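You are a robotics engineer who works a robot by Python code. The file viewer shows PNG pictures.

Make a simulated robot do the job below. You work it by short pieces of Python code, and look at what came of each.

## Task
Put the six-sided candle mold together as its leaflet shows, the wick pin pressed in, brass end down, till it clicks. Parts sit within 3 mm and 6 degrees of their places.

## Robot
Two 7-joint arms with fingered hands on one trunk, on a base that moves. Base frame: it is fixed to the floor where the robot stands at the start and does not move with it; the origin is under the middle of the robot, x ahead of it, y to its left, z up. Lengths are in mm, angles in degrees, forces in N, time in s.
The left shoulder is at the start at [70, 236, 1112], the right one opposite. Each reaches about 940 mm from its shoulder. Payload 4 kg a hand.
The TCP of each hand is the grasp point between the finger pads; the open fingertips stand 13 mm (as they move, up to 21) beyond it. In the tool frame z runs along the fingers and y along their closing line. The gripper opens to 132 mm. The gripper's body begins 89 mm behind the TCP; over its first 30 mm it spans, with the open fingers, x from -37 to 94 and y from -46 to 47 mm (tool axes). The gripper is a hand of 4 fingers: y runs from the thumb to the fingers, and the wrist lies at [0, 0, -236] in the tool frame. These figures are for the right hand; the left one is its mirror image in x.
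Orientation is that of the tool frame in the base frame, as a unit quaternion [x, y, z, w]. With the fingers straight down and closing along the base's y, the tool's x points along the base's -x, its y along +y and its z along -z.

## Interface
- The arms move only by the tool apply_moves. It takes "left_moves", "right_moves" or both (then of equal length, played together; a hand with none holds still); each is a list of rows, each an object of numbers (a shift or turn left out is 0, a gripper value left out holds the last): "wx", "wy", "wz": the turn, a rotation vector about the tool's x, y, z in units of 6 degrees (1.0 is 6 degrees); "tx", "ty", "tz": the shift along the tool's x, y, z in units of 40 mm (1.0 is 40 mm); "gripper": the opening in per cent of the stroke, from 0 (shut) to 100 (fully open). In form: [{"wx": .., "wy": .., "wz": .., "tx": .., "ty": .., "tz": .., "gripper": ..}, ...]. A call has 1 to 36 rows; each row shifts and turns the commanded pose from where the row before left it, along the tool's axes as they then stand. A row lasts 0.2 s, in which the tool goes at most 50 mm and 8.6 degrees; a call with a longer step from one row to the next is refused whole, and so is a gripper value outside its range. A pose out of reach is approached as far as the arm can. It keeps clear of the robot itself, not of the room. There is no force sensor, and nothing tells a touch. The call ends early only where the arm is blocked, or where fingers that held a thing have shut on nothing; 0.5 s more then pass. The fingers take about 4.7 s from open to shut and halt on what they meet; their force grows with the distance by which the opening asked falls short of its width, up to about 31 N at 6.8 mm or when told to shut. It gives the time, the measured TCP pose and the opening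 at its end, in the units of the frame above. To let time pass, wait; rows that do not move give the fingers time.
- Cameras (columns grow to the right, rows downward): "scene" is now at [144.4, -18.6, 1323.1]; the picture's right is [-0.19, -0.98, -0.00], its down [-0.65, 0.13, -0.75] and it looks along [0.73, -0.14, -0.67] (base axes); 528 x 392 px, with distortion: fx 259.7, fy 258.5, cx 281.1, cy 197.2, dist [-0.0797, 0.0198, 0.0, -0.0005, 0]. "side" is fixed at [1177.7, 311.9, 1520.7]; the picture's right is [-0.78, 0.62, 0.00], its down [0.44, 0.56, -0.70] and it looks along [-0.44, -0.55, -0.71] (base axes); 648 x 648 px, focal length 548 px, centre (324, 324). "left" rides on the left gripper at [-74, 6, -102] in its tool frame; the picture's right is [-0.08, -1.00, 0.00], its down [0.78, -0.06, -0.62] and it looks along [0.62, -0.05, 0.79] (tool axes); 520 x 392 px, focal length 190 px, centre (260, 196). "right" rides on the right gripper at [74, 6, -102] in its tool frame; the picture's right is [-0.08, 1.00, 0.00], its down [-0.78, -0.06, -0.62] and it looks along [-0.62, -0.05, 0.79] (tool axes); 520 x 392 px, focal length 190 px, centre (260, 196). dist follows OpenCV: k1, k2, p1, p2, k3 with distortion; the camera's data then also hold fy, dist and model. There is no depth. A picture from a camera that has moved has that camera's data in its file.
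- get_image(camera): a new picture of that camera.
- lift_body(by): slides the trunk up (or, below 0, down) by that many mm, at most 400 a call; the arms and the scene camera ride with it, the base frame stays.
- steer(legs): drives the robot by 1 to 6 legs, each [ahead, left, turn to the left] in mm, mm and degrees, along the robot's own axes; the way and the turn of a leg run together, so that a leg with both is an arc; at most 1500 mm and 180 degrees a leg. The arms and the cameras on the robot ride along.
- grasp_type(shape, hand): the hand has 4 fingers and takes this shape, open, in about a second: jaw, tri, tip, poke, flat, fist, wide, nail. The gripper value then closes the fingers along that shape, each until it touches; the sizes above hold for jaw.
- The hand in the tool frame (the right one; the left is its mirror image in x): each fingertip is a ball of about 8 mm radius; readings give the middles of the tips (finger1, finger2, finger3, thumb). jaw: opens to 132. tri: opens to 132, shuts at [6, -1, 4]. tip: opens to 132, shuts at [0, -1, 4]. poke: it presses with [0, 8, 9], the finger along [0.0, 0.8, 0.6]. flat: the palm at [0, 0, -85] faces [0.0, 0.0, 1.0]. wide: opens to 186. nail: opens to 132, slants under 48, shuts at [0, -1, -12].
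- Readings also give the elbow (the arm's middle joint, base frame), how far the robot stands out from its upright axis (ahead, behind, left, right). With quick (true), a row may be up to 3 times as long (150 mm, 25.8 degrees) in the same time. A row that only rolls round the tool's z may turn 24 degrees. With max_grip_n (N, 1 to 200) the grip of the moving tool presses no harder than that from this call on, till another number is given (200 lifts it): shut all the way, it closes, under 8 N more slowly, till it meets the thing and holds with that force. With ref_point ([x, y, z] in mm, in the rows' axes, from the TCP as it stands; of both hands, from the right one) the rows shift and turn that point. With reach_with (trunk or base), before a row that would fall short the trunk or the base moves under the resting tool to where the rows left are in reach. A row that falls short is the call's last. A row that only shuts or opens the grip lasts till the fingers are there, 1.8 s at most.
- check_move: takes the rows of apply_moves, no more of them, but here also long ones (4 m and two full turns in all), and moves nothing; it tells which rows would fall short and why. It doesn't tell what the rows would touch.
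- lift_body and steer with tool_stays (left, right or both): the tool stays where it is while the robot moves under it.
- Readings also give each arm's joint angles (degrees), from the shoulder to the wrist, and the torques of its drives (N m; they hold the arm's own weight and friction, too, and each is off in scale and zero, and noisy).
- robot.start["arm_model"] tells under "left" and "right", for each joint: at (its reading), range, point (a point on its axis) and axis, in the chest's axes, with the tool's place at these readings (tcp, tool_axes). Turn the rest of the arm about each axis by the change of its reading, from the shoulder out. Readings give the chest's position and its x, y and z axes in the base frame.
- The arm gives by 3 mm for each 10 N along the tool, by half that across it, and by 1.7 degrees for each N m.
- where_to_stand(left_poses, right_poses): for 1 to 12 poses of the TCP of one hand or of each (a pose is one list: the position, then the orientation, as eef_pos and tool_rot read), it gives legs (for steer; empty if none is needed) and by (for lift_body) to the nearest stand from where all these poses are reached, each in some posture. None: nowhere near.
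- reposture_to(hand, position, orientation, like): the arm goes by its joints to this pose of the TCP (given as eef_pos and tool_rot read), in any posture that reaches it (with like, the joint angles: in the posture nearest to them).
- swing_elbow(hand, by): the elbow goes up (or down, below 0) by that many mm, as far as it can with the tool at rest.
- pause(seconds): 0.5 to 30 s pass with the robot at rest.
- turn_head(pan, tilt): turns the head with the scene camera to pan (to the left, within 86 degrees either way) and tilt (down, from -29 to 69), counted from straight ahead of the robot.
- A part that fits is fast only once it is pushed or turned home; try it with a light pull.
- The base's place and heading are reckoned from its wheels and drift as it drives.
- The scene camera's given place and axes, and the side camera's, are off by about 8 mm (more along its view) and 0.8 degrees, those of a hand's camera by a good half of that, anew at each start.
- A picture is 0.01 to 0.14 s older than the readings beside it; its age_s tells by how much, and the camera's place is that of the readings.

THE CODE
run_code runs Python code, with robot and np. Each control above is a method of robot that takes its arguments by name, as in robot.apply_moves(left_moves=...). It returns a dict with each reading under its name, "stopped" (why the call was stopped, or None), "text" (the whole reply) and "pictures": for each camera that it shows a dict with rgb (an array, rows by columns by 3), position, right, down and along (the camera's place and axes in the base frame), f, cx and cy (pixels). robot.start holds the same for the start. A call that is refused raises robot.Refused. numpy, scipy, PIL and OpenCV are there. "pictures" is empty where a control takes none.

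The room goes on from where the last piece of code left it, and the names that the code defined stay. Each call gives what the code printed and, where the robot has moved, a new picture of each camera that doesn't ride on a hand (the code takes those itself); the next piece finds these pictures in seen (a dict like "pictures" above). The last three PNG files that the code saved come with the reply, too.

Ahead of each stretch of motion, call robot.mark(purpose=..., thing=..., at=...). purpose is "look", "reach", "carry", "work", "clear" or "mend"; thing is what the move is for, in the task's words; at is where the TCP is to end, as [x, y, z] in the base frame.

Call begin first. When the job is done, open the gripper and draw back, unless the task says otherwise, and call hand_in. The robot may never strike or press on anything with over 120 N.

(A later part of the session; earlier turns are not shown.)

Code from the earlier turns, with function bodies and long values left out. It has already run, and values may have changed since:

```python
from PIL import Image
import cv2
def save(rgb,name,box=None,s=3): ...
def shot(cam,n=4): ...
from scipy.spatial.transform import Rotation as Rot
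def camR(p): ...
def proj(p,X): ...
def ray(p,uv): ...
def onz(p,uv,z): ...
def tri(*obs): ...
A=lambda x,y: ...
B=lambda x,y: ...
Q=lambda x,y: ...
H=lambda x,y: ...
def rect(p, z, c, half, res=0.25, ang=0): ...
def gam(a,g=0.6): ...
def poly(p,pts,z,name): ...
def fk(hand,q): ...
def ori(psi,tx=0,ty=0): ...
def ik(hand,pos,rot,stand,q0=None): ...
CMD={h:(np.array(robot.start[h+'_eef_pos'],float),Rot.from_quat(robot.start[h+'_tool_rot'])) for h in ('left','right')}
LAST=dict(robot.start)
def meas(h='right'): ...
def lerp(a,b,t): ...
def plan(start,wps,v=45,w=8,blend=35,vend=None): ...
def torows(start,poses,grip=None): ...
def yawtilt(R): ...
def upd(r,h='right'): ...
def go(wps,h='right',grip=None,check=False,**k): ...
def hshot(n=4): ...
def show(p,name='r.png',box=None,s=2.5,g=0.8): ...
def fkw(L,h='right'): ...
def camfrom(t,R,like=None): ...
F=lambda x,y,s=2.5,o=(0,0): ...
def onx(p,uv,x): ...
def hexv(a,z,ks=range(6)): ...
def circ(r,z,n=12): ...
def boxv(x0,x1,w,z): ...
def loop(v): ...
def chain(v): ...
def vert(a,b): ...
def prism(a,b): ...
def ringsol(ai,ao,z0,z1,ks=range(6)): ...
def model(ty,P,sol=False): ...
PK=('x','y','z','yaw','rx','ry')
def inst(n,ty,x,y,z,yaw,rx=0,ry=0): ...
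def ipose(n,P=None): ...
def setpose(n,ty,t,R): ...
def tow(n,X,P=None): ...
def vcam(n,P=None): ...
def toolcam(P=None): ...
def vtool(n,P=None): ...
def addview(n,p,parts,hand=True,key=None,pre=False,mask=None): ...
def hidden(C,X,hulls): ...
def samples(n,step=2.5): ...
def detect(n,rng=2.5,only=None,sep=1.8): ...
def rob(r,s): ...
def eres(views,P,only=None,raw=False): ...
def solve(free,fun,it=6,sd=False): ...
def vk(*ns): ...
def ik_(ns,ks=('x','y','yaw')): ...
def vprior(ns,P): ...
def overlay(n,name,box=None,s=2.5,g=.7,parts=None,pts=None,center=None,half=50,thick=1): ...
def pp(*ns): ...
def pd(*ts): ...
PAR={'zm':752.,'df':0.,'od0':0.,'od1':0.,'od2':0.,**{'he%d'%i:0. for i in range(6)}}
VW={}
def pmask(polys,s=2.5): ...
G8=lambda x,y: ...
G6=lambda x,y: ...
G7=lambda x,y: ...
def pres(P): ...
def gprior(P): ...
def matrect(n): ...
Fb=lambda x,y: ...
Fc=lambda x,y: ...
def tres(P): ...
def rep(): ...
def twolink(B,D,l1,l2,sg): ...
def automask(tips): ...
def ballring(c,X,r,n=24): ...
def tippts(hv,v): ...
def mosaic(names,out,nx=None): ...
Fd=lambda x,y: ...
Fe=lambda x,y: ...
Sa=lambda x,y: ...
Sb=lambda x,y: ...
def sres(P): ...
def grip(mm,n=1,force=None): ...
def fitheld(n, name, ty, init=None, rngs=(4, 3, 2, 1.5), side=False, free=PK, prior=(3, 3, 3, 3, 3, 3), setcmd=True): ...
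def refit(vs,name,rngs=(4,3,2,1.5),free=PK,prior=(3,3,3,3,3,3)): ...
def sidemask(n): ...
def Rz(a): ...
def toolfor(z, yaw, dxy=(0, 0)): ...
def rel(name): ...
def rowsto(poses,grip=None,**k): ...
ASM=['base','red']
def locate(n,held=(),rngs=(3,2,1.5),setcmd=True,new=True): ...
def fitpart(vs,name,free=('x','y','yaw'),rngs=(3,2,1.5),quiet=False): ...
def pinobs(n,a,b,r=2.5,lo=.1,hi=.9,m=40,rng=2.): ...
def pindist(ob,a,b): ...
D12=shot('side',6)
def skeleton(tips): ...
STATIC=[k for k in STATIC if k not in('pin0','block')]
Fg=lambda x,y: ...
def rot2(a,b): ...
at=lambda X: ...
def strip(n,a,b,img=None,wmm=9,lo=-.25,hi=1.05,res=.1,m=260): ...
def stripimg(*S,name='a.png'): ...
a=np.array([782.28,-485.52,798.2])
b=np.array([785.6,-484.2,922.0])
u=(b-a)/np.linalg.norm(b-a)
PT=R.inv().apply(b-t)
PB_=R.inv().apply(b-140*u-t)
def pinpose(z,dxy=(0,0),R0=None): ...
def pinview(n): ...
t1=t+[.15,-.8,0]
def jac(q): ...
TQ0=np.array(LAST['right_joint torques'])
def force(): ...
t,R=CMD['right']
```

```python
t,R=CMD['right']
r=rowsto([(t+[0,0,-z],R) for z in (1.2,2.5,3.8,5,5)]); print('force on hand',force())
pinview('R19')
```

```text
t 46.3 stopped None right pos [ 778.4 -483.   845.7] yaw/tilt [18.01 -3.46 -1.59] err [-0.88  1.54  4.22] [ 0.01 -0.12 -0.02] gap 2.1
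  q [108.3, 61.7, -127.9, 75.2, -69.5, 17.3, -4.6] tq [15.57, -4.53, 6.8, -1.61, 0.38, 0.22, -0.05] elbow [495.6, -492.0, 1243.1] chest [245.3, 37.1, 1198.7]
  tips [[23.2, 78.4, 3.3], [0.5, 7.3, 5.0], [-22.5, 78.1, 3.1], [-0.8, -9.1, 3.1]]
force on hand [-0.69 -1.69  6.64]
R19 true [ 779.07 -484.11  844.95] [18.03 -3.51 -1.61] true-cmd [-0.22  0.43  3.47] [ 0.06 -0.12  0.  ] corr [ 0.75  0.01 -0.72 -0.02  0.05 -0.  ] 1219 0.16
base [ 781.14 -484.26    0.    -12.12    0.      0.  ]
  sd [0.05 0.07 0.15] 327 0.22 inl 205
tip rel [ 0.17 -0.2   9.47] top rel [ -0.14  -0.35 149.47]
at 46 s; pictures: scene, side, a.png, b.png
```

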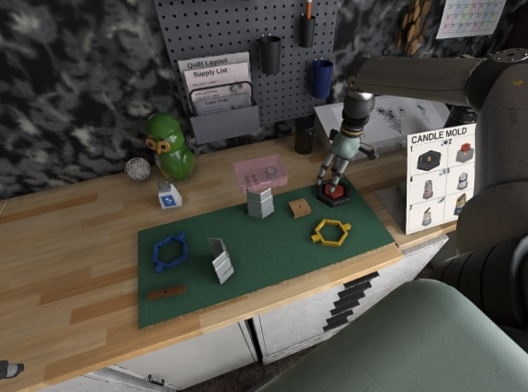

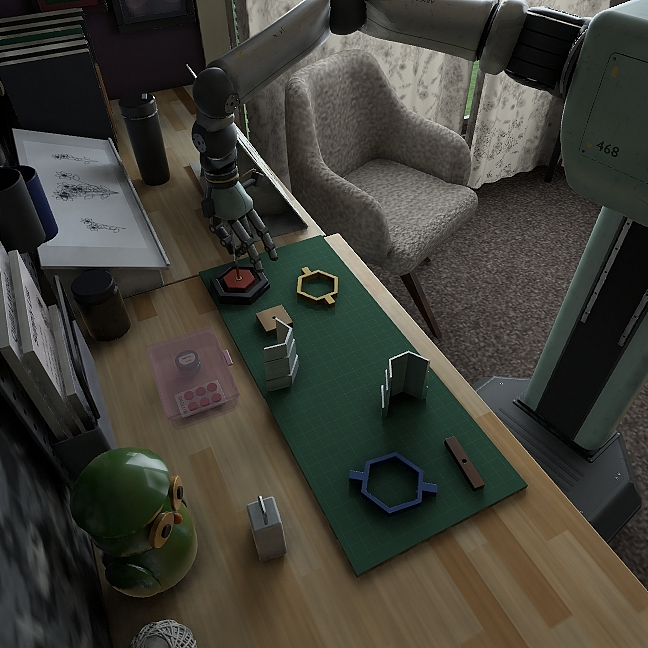

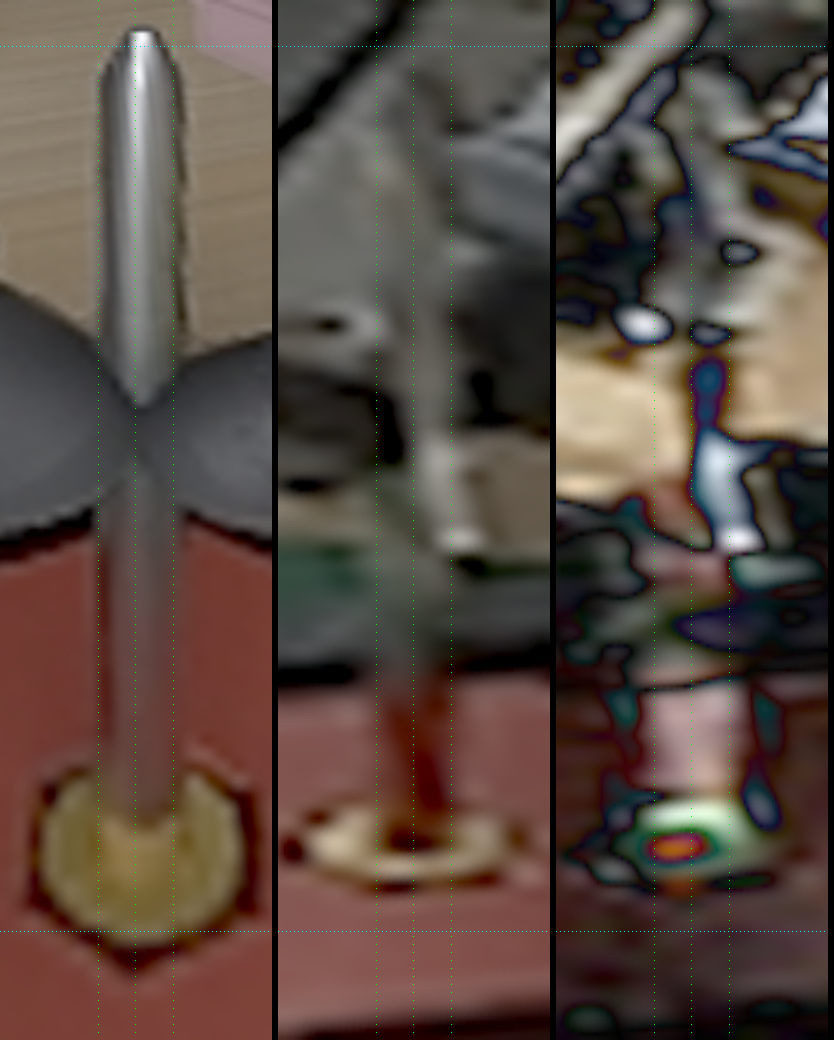

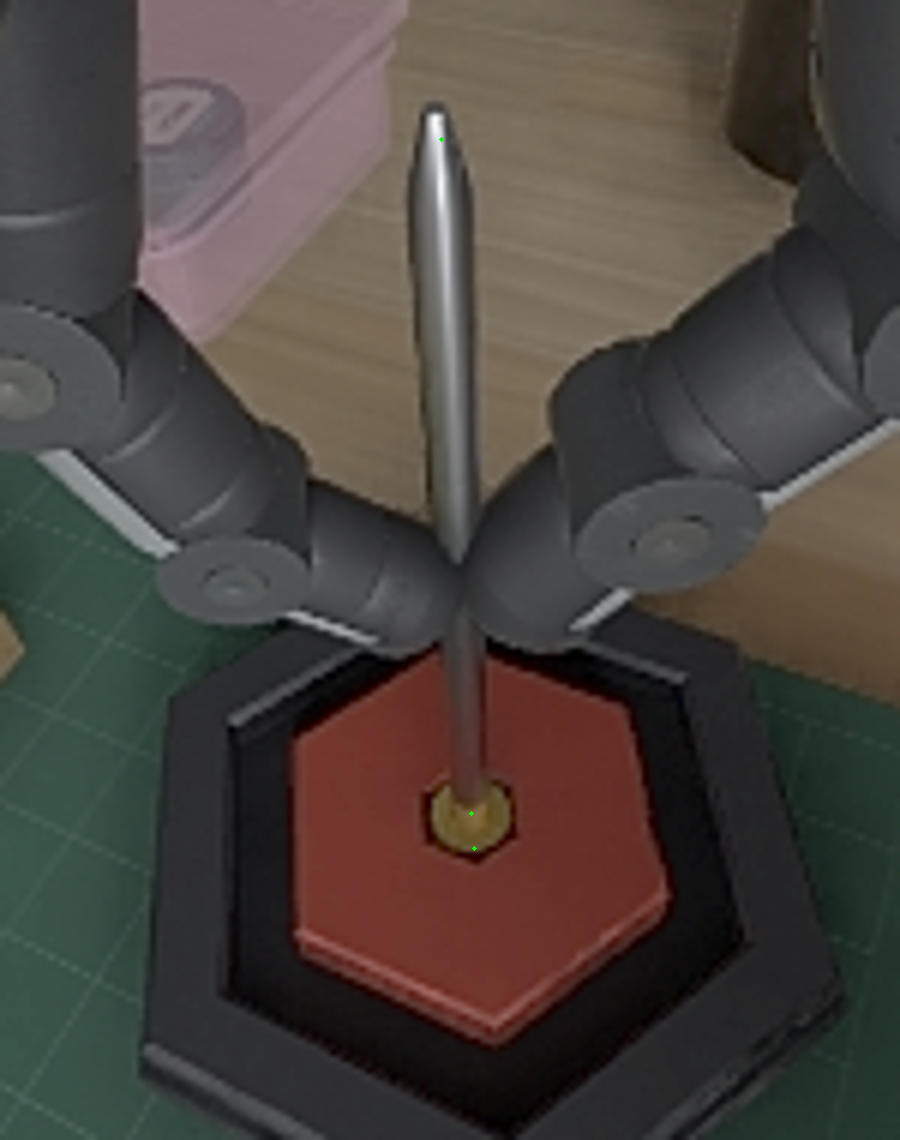

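```python
import io
def crop(n,center,half,size=520,g=.7,pts=()):
    v=VW[n]; c=vcam(n); u=proj(c,center); sg=-1 if v['hand'] else 1
    o=(np.arange(size)+.5-size/2)*2*half/size*sg; X,Y=np.meshgrid(u[0]+o-.5,u[1]+o-.5)
    I=gam(cv2.remap(v['p']['rgb'],X.astype(np.float32),Y.astype(np.float32),cv2.INTER_CUBIC),g)
    for q in pts:
        w=(proj(c,q)-u)*sg*size/(2*half)+size/2; cv2.circle(I,(int(w[0]),int(w[1])),1,(0,255,0),-1)
    return I
bc=ipose('base')[0]
Image.fromarray(np.concatenate([crop(n,bc+[0,0,26],14,pts=[bc+[0,0,z]+Rz(18).apply([-2.5,0,0]) for z in (24,26,28,30,32,34,36)]) for n in ['R17','R18','R19']],1)).save('a.png')
Image.fromarray(np.concatenate([crop(n,bc+[0,0,85],36,800,pts=[bc+[0,0,z] for z in range(24,153,16)]) for n in ['DR18','DR19']],1)).save('b.png')
stripimg(*[strip(n,bc+[0,0,12],bc+[0,0,152],lo=-.05) for n in ['R18','R19','DR17','DR18','DR19']],name='c.png')
fitpart(['R19','DR19'],'base',PK); PAR.update({'base:z':0.,'base:rx':0.,'base:ry':0.}); fitpart(['R19'],'base')
```

```text
base [ 780.85 -484.36    0.58  -12.19   -0.41    0.35]
  sd [0.14 0.1  0.19 0.15 0.25 0.27] 450 0.19 inl 294
base [ 781.14 -484.26    0.    -12.12    0.      0.  ]
  sd [0.05 0.07 0.15] 327 0.22 inl 204
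at 46 s; pictures: a.png, b.png, c.png
```

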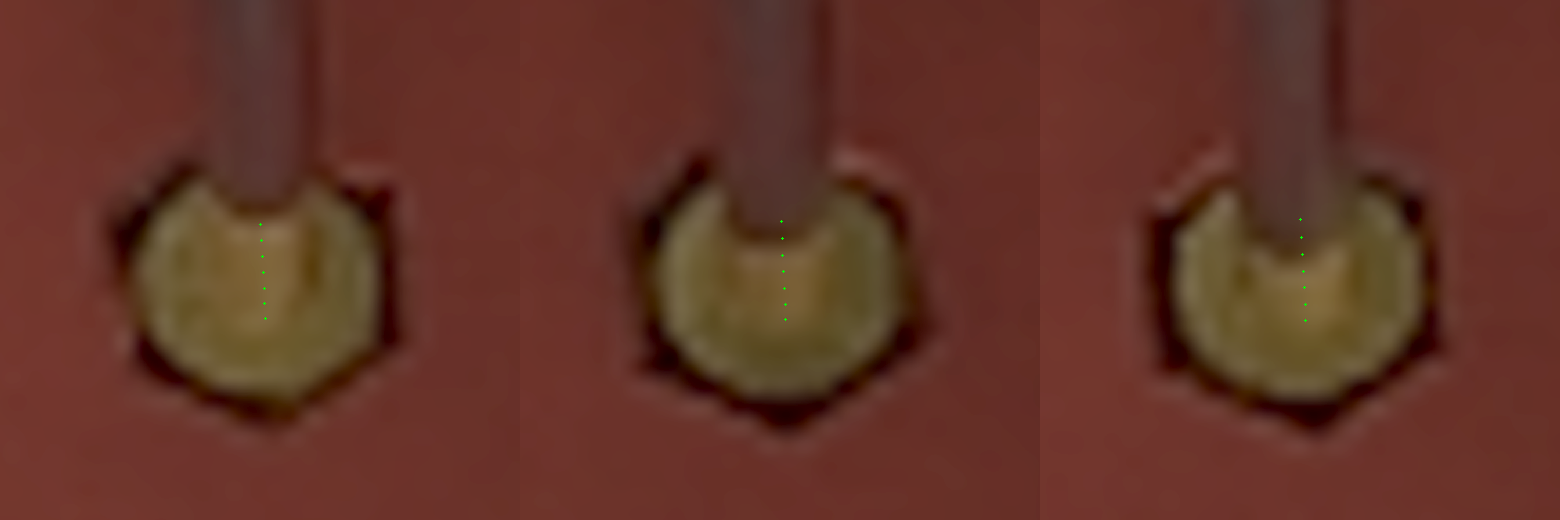

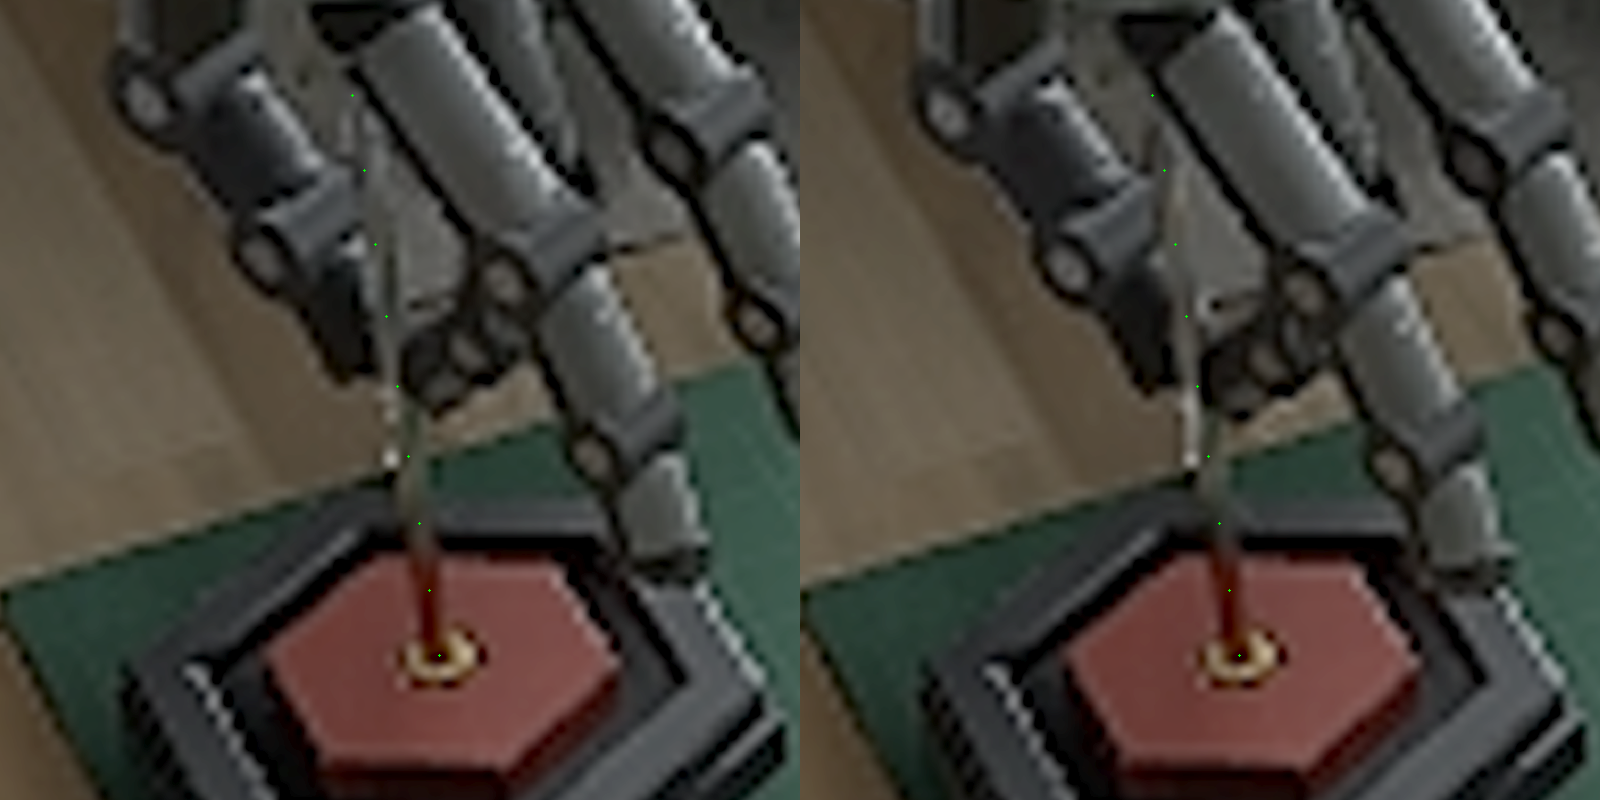

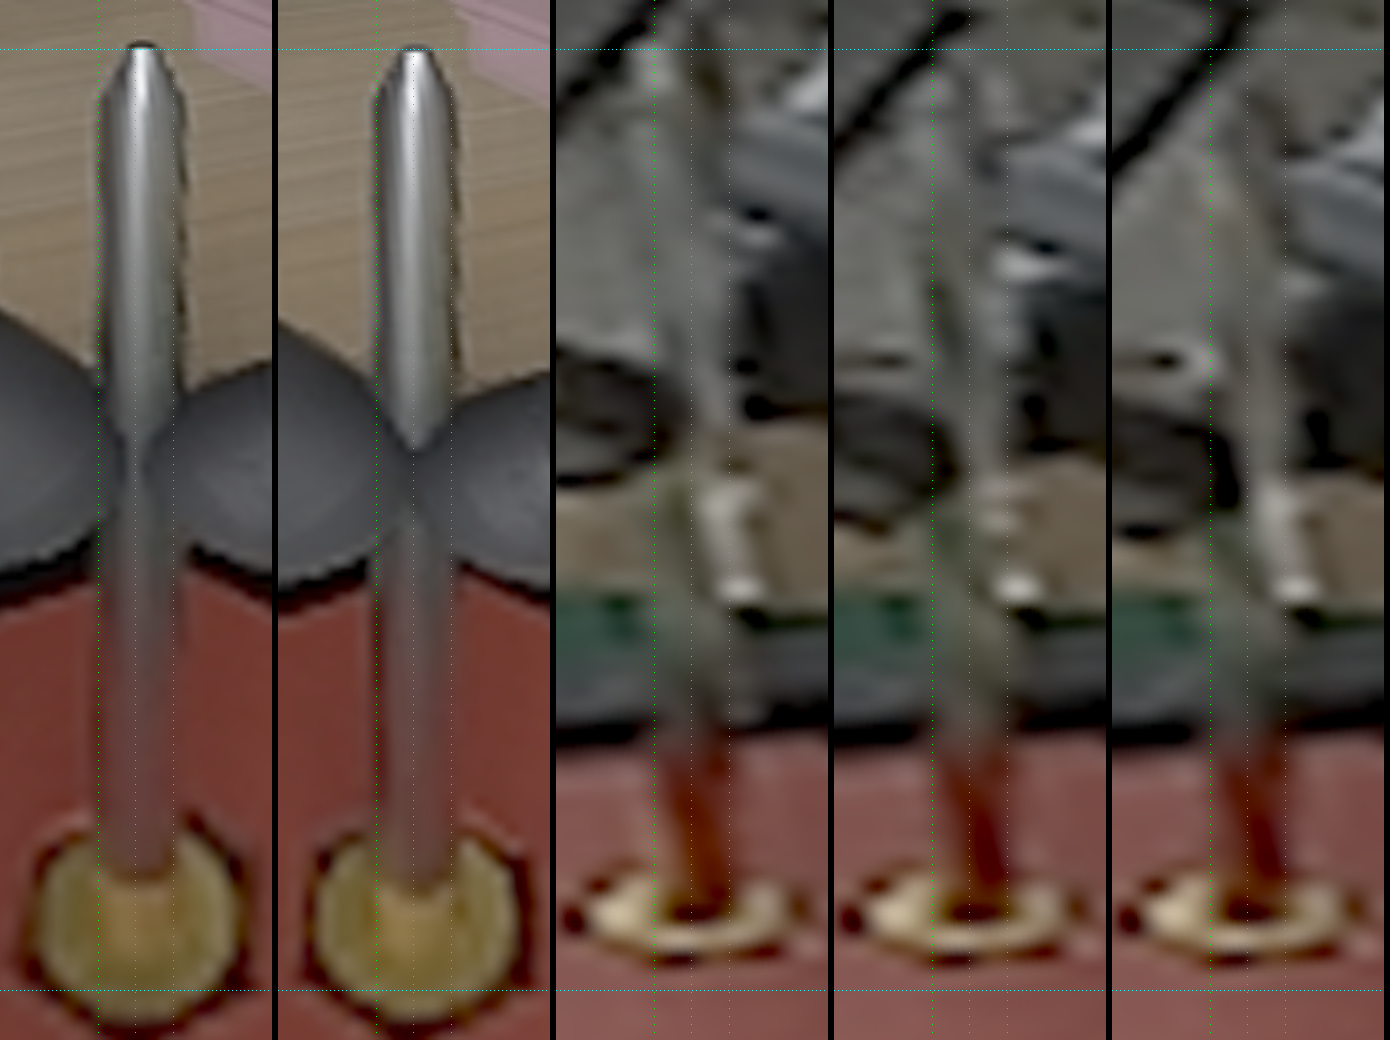

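```python
t,R=CMD['right']
r=rowsto([(t+[0,0,-z],R) for z in (0,1.3,2.6,4,4)],max_grip_n=200); print('force on hand',force())
t,R=locate('R20',setcmd=False); addview('DR20',shot('side',6),STATIC+ASM,hand=False,key='D')
stripimg(*[strip(n,bc+[0,0,12],bc+[0,0,152],lo=-.05) for n in ['R19','R20','DR19','DR20']],name='c.png')
```

```text
t 47.4 stopped None right pos [ 775.4 -485.6  838.4] yaw/tilt [18.   -3.52 -1.25] err [-3.88 -1.06  0.92] [-0.04  0.22 -0.01] gap 1.0
  q [107.4, 61.6, -128.0, 74.9, -69.1, 17.3, -4.5] tq [19.39, -6.23, 9.86, -1.62, 2.17, 0.4, 0.02] elbow [501.0, -491.9, 1236.2] chest [246.8, 36.4, 1199.3]
  tips [[23.2, 78.4, 3.3], [-1.2, 3.3, 3.2], [-22.5, 78.1, 3.1], [0.2, -5.0, 0.1]]
force on hand [-6.11 -3.57  3.47]
R20 true [ 776.06 -486.11  837.6 ] [17.87 -3.61 -1.18] true-cmd [-3.23 -1.57  0.11] [ 0.03  0.32 -0.13] corr [ 0.88  0.93 -0.18  0.05  0.12 -0.06] 1245 0.16
at 47 s; pictures: scene, side, c.png
```

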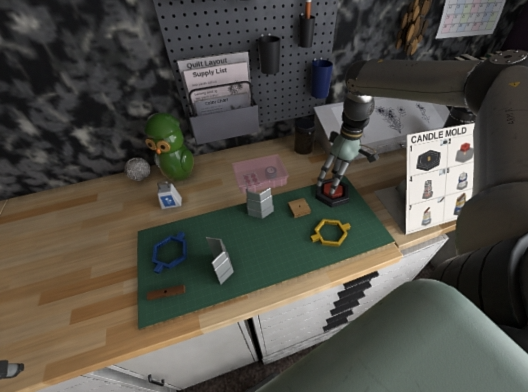

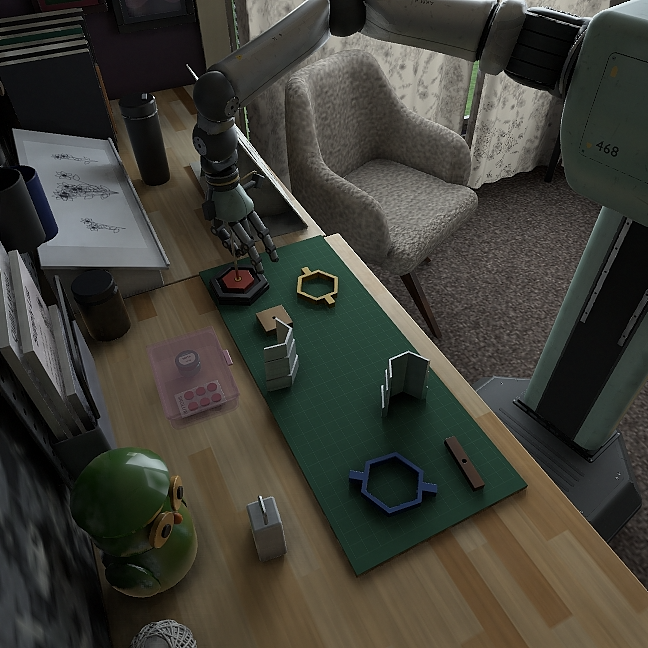

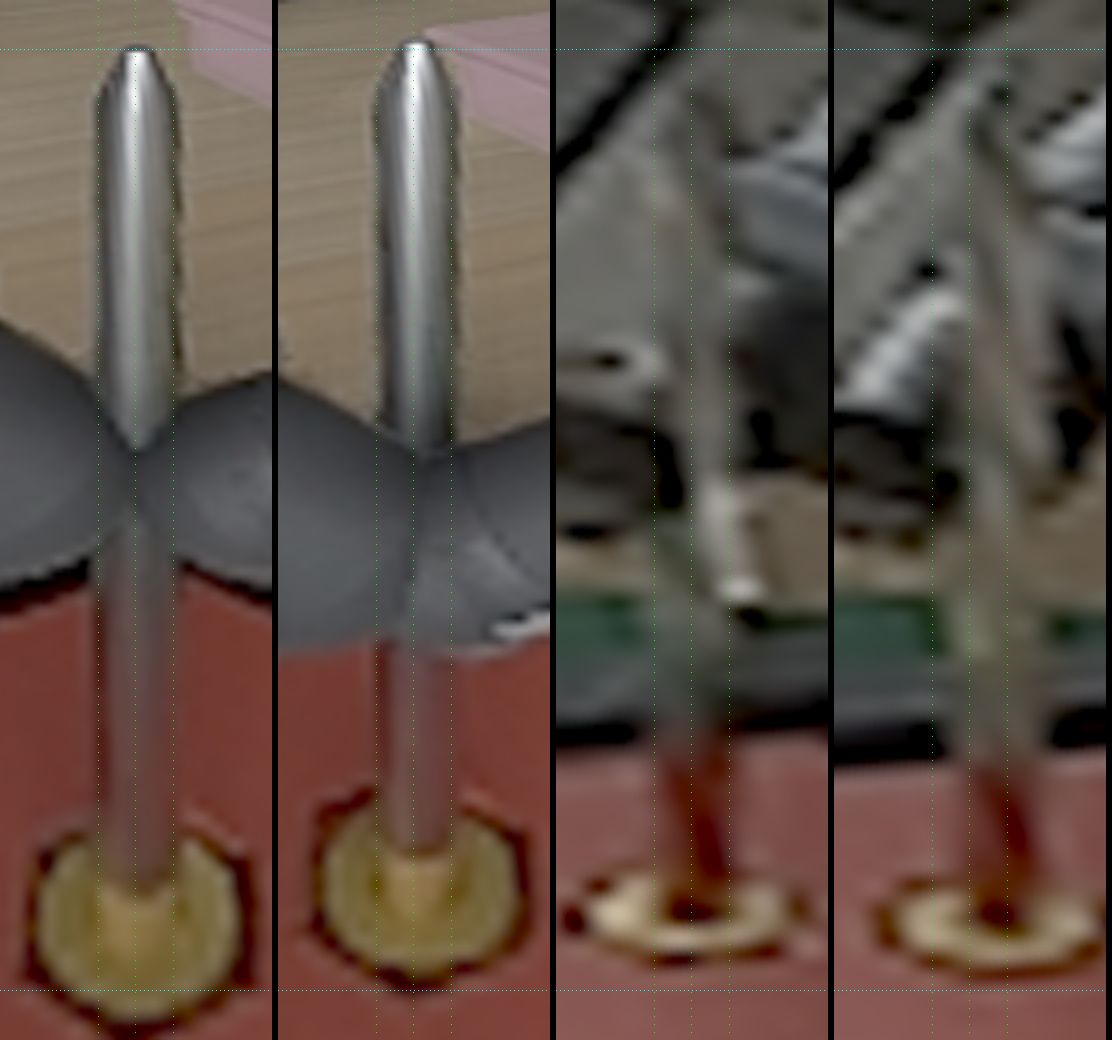

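```python
t,R=locate('R21',setcmd=False); addview('DR21',shot('side',6),STATIC+ASM,hand=False,key='D',mask=sidemask('R21'))
def shiftasm(dx,dy):
    for k in ASM: PAR[k+':x']+=dx; PAR[k+':y']+=dy
shiftasm(2.5,.8)
for n in ['R20','R21']:
    fitpart([n],'base');fitpart([n],'red');rel('red')
fitpart(['R21','DR21'],'base',PK); PAR.update({'base:z':0.,'base:rx':0.,'base:ry':0.}); fitpart(['R21'],'base'); bc=ipose('base')[0]
print('pin in tool',R.inv().apply(bc+[0,0,85]-t))
stripimg(*[strip(n,bc+[0,0,12],bc+[0,0,152],lo=-.05) for n in ['R21','DR21']],name='c.png')
overlay('R21','a.png',(140,80,400,320),4.5,pts=[bc+[0,0,152]])
```

```text
R21 true [ 776.06 -486.11  837.6 ] [17.87 -3.61 -1.18] true-cmd [-3.23 -1.57  0.12] [ 0.03  0.32 -0.13] corr [ 0.88  0.93 -0.18  0.05  0.12 -0.06] 1247 0.16
base [ 783.5  -483.36    0.    -11.92    0.      0.  ]
  sd [0.05 0.06 0.14] 379 0.19 inl 245
red [ 783.99 -483.11   11.94  -11.45    0.02    0.19]
  sd [0.07 0.11 0.37] 102 0.08 inl 99
  rel to base [ 0.5   0.26 11.94  0.47  0.02  0.19]
base [ 783.49 -483.36    0.    -11.91    0.      0.  ]
  sd [0.05 0.06 0.14] 379 0.18 inl 242
red [ 783.99 -483.11   11.94  -11.45    0.02    0.19]
  sd [0.07 0.11 0.37] 102 0.08 inl 100
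  rel to base [ 0.5   0.25 11.94  0.46  0.02  0.19]
base [ 783.47 -483.38    0.33  -11.95   -0.11   -0.14]
  sd [0.13 0.09 0.19 0.14 0.23 0.26] 482 0.19 inl 320
base [ 783.49 -483.36    0.    -11.91    0.      0.  ]
  sd [0.05 0.06 0.14] 378 0.18 inl 242
pin in tool [-7.84  0.09  3.95]
at 47 s; pictures: c.png, a.png
```

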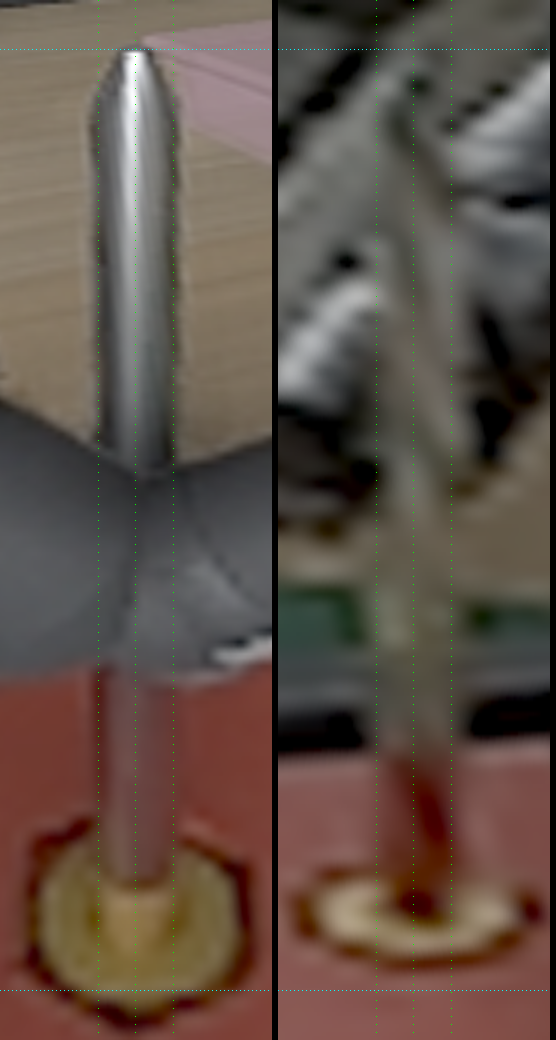

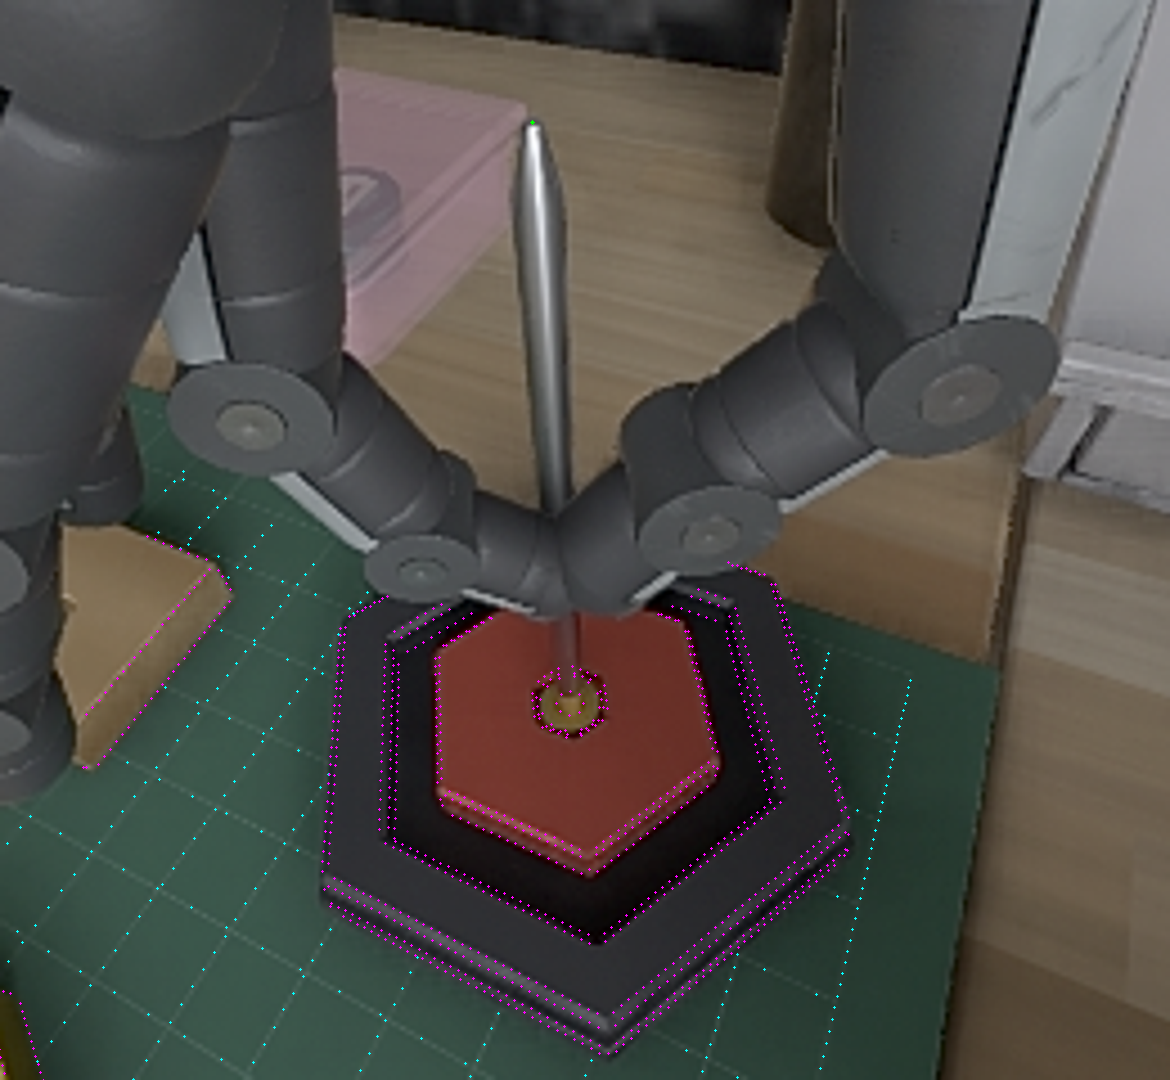

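```python
inst('pin','pin',bc[0],bc[1],12,0);PAR['pin.L']=140.;ASM.append('pin')
t,R=CMD['right']; Rn=ori(18,-3.5,0); tn=bc+[0,0,90]-Rn.apply([0.3,-1,4])
robot.mark(purpose="mend",thing="wick pin",at=[float(x) for x in tn])
r=rowsto([(t,R),lerp((t,R),(tn,Rn),.4),lerp((t,R),(tn,Rn),.8),(tn,Rn)],grip=15,max_grip_n=10)
t,R=locate('R22',setcmd=False); fitpart(['R22'],'base'); bc=ipose('base')[0]; print('pin in tool',R.inv().apply(bc+[0,0,90]-t))
overlay('R22','a.png',(140,80,400,320),4.5,pts=[bc+[0,0,152]])
```

```text
t 49.0 stopped None right pos [ 783.9 -482.8  843. ] yaw/tilt [17.97 -3.9  -0.27] err [ 0.35 -0.25  0.12] [ 0.47 -0.13 -0.05] gap 16.5
  q [107.2, 59.4, -128.0, 72.5, -70.3, 18.9, -4.9] tq [18.88, -4.01, 7.51, -2.92, -0.12, 0.09, -0.01] elbow [508.7, -479.9, 1239.4] chest [248.2, 38.4, 1199.6]
  tips [[22.6, 99.4, -9.5], [0.0, 14.9, 4.4], [-22.4, 102.4, -11.2], [0.7, -17.8, 2.3]]
R22 true [ 783.59 -481.97  842.38] [17.92 -3.92 -0.18] true-cmd [ 0.04  0.58 -0.5 ] [ 0.46 -0.04 -0.09] corr [ 0.68 -0.07  1.21  0.16 -0.02 -0.01] 1109 0.14
base [ 783.41 -483.39    0.    -12.05    0.      0.  ]
  sd [0.05 0.07 0.14] 321 0.22 inl 197
pin in tool [ 0.61 -1.53  3.45]
at 49 s; pictures: scene, side, a.png
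```

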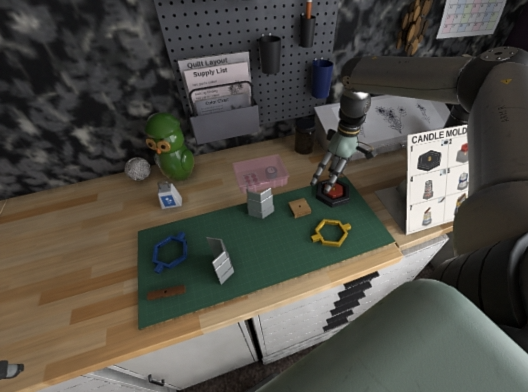

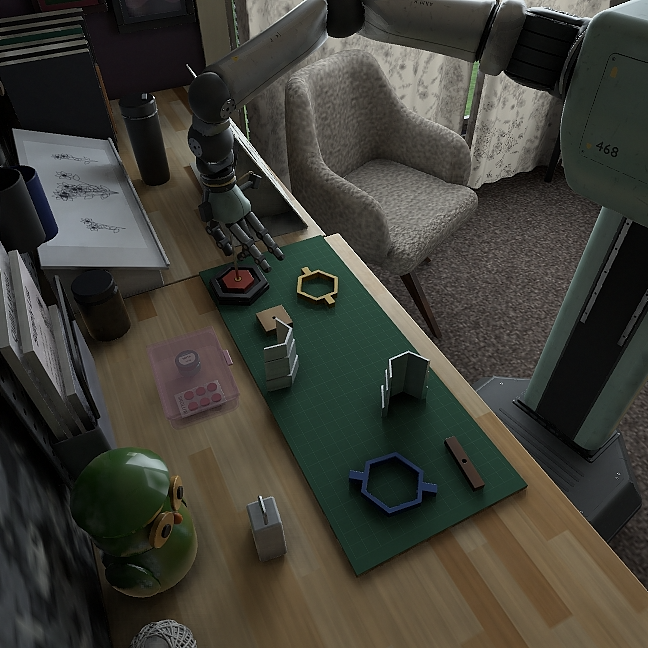

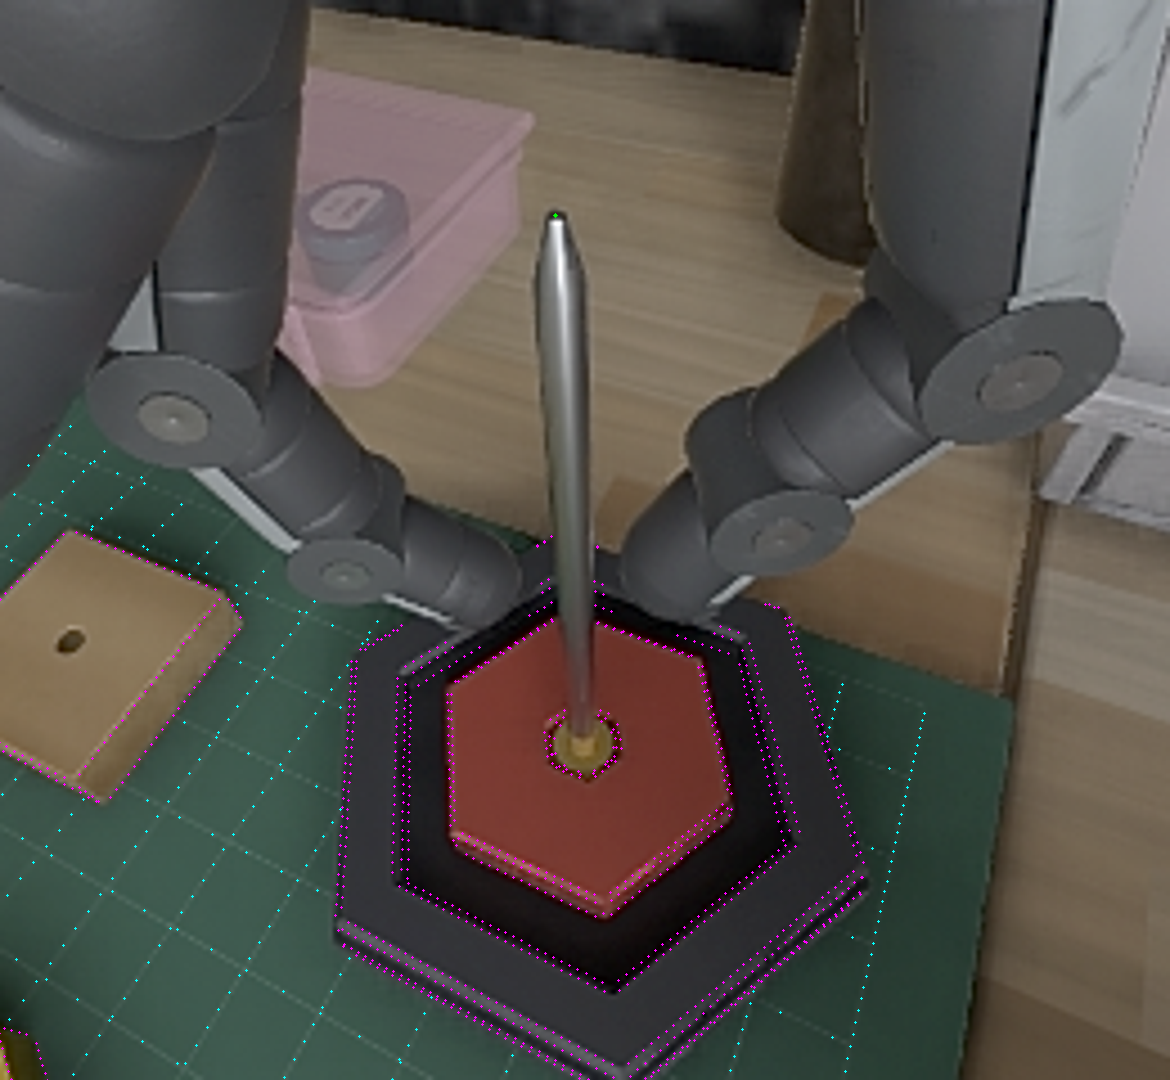

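```python
t,R=CMD['right']; t=t+R.apply([0.2,-.5,0])
robot.mark(purpose="work",thing="wick pin",at=[float(x) for x in t+[0,0,3]])
r=rowsto([(t,R),(t,R),(t+[0,0,1],R),(t+[0,0,2],R),(t+[0,0,3],R)],grip={1:0},max_grip_n=10); print('force',force())
t,R=locate('R23',setcmd=False); addview('DR23',shot('side',6),STATIC+ASM,hand=False,key='D',mask=sidemask('R23'))
print('pin in tool',R.inv().apply(bc+[0,0,90]-t))
stripimg(*[strip(n,bc+[0,0,12],bc+[0,0,152],lo=-.05) for n in ['R22','R23']],name='c.png')
sv=dict(PAR)
for n in ['R22','R23']: fitpart([n],'base',PK)
PAR.update(sv)
overlay('R23','a.png',(140,80,400,320),4.5,pts=[bc+[0,0,152]])
```

```text
t 51.3 stopped None right pos [ 783.7 -480.2  844.5] yaw/tilt [17.97 -3.9  -0.27] err [ 0.19  2.89 -1.35] [ 0.47 -0.13 -0.05] gap 1.0
  q [107.5, 59.5, -127.9, 72.7, -70.6, 18.9, -5.1] tq [21.45, -3.69, 8.7, -3.38, 0.17, -0.05, 0.01] elbow [508.0, -484.4, 1239.1] chest [248.5, 38.0, 1199.5]
  tips [[22.3, 81.5, 2.4], [-0.4, 7.8, 4.7], [-23.0, 82.0, 1.8], [-0.3, -11.3, 3.2]]
force [-0.15  0.64 -4.99]
R23 true [ 783.15 -482.46  843.88] [17.98 -3.95 -0.11] true-cmd [-0.37  0.62 -1.97] [ 0.46  0.03 -0.02] corr [-0.08 -0.24  1.2   0.07  0.14 -0.09] 1217 0.16
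pin in tool [ 0.04 -1.31  4.98]
base [ 782.75 -483.48    1.44  -11.95   -0.12    1.1 ]
  sd [0.21 0.11 0.34 0.14 0.3  0.4 ] 326 0.18 inl 236
base [ 782.66 -483.55    1.51  -12.15   -0.4     1.35]
  sd [0.23 0.12 0.37 0.15 0.3  0.46] 324 0.16 inl 233
at 51 s; pictures: scene, side, c.png, a.png
```

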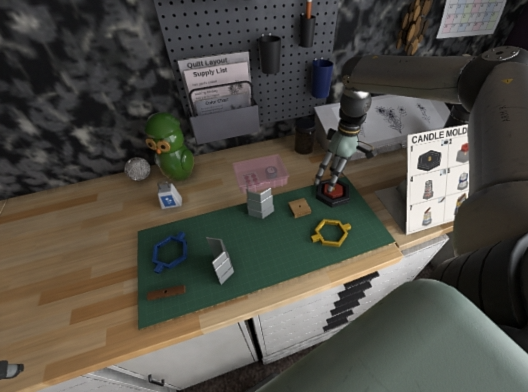

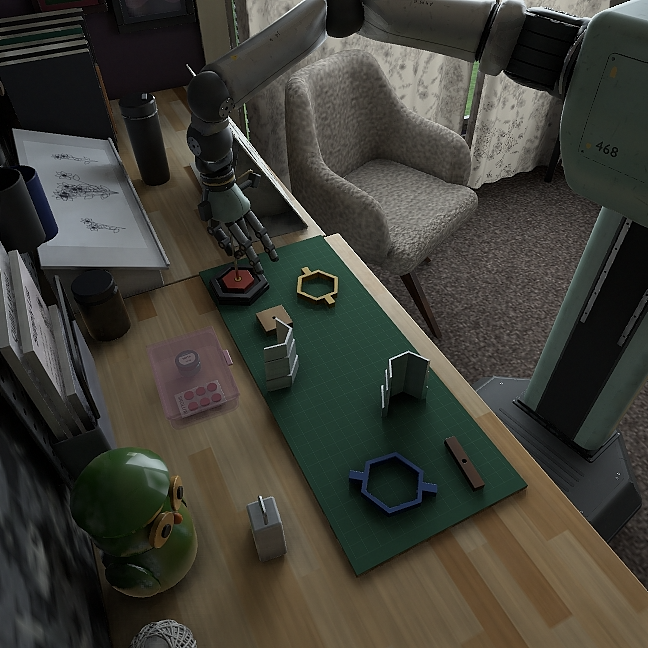

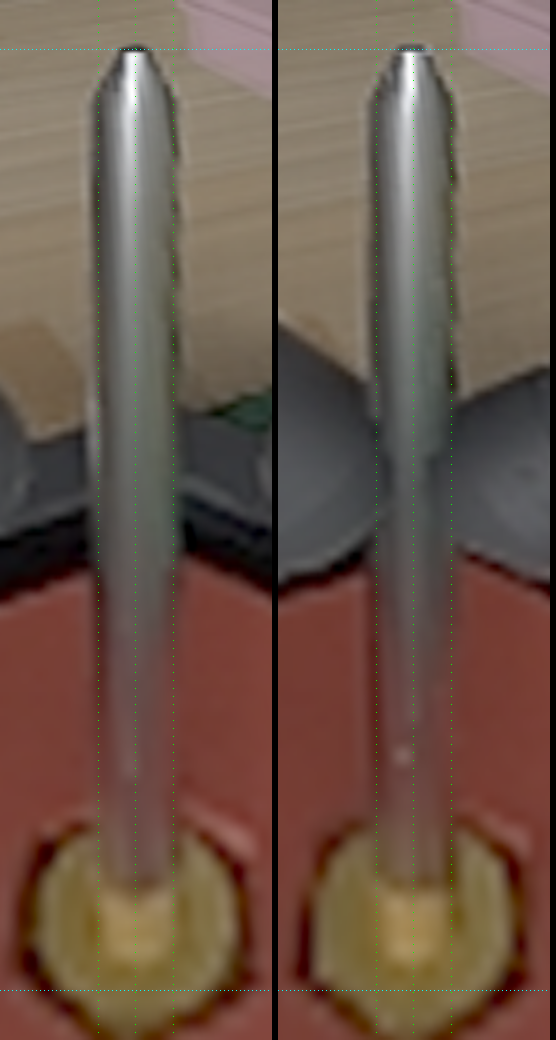

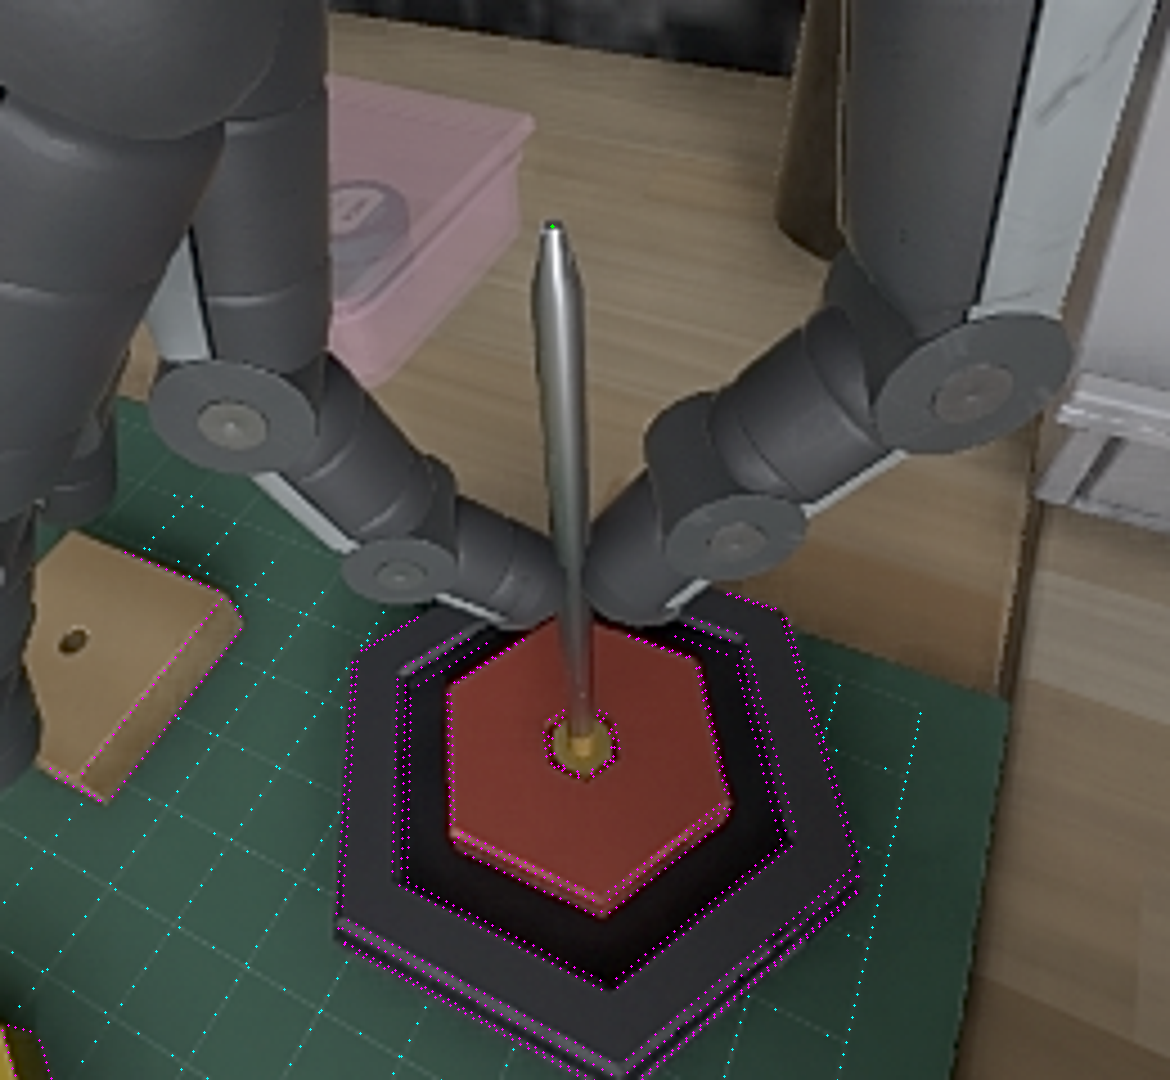

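```python
tc=toolcam()
for n,q,x in [('f2 pip',(231,424),11),('f2 dip',(398,574),9),('edge',(343,574),9),('edge',(456,570),9),('t pip',(973,397),12),('t dip',(737,540),10),('edge',(664,548),10),('edge',(807,520),10),('f2 dip16',(343,574),9),('t dip16',(780,538),10)]:
    print(n,onx(tc,Fg(*q),x))
def handpts(tips):
    # surface points of the fingers in the tool frame
    S=skeleton(tips); u=Rot.random(150,random_state=2).apply([0,0,1.]); out=[]
    for i in range(4):
        s=S[21*i:21*i+21]; th=i==3
        rr=np.interp(np.arange(21),[0,6.5,13.5,20],[13,11.5,10,9.4] if th else [11.5,10.5,8.8,8])
        out+=[q[:3]+u*r for q,r in zip(s,rr)]
        an=np.arange(24)*np.pi/12
        for q,r,w in ((s[7],13 if th else 12,12 if th else 11),(s[14],11 if th else 9.5,10.5 if th else 9.3)):
            for x in(-w,0,w): out.append(q[:3]+np.stack([np.full(24,x),r*np.cos(an),r*np.sin(an)],1))
    return np.concatenate(out)
def hexr(X): return np.max([X[:,0]*np.cos(a)+X[:,1]*np.sin(a) for a in np.radians(np.arange(6)*60)],0)
def clear(X):
    dp=np.hypot(np.hypot(X[:,0],X[:,1]),np.maximum(X[:,2]-150,0))-2.5
    h=hexr(X); dw=np.hypot(np.maximum(np.abs(h-32)-2,0),np.maximum(X[:,2]-117,0)); return dp,dw
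TS=[[23,78.4,3.3],[0,7.5,5],[-23,78.4,3.1],[0,-10.5,3]]; TO=[[23,102,-11],[0,14,4.8],[-23,102,-11],[0,-16.5,3]]
for side in (1,-1):
  print('thumb inside' if side==1 else 'finger inside')
  for lean in (25,35,45):
    for off in (0,4,7,10):
        o=[]
        for tips in (TS,TO):
            Hp=handpts(tips); R=ori(-90,0,-lean)   # tool y along +x of the mold
            X=R.apply(Hp-[0,-.8,4])+[32*side,off,107]
            dp,dw=clear(X); far=np.linalg.norm(Hp-[0,-.8,4],axis=1)>10.5
            o+=[dp.min(),dw[far].min()]
        print('  lean',lean,'off',off,np.array(o))
```

```text
f2 pip [ 11.    37.34 -42.28]
f2 dip [  9.    23.99 -10.35]
edge [  9.    31.28 -11.13]
edge [  9.    16.1  -10.46]
t pip [ 12.   -42.46 -41.62]
t dip [ 10.   -21.81 -14.9 ]
edge [ 10.   -12.01 -14.07]
edge [ 10.   -30.48 -18.43]
f2 dip16 [  9.    31.28 -11.13]
t dip16 [ 10.   -27.71 -14.76]
thumb inside
  lean 25 off 0 [-2.09  2.51 -1.86  6.28]
  lean 25 off 4 [-1.29  2.04 -1.56  3.92]
  lean 25 off 7 [ 1.39  0.23 -0.35  1.86]
  lean 25 off 10 [3.93 0.   2.63 0.  ]
  lean 35 off 0 [-1.61  1.83 -0.17  4.02]
  lean 35 off 4 [ 1.27  0.   -0.77  0.91]
  lean 35 off 7 [3.78 0.   2.21 0.  ]
  lean 35 off 10 [6.59 0.   5.17 0.  ]
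  lean 45 off 0 [ 0.57  0.   -2.02  0.96]
  lean 45 off 4 [3.67 0.   1.85 0.  ]
  lean 45 off 7 [6.33 0.   4.71 0.  ]
  lean 45 off 10 [8.95 0.   7.52 0.  ]
finger inside
  lean 25 off 0 [-1.95  0.51 -2.38  6.28]
  lean 25 off 4 [-0.35  2.51 -1.07  6.28]
  lean 25 off 7 [-1.7   2.51 -1.54  5.86]
  lean 25 off 10 [1.3  1.37 1.44 3.52]
  lean 35 off 0 [-2.35  1.39 -2.01  6.28]
  lean 35 off 4 [-1.9   2.51 -2.03  5.93]
  lean 35 off 7 [-0.09  1.81  0.1   3.38]
  lean 35 off 10 [2.85 0.   3.09 1.13]
  lean 45 off 0 [-0.61  2.14 -1.8   5.14]
  lean 45 off 4 [-1.35  2.51 -1.11  3.  ]
  lean 45 off 7 [1.64 0.15 1.88 1.25]
  lean 45 off 10 [4.36 0.   4.88 0.  ]
at 51 s; pictures: none, as the robot has not moved
```

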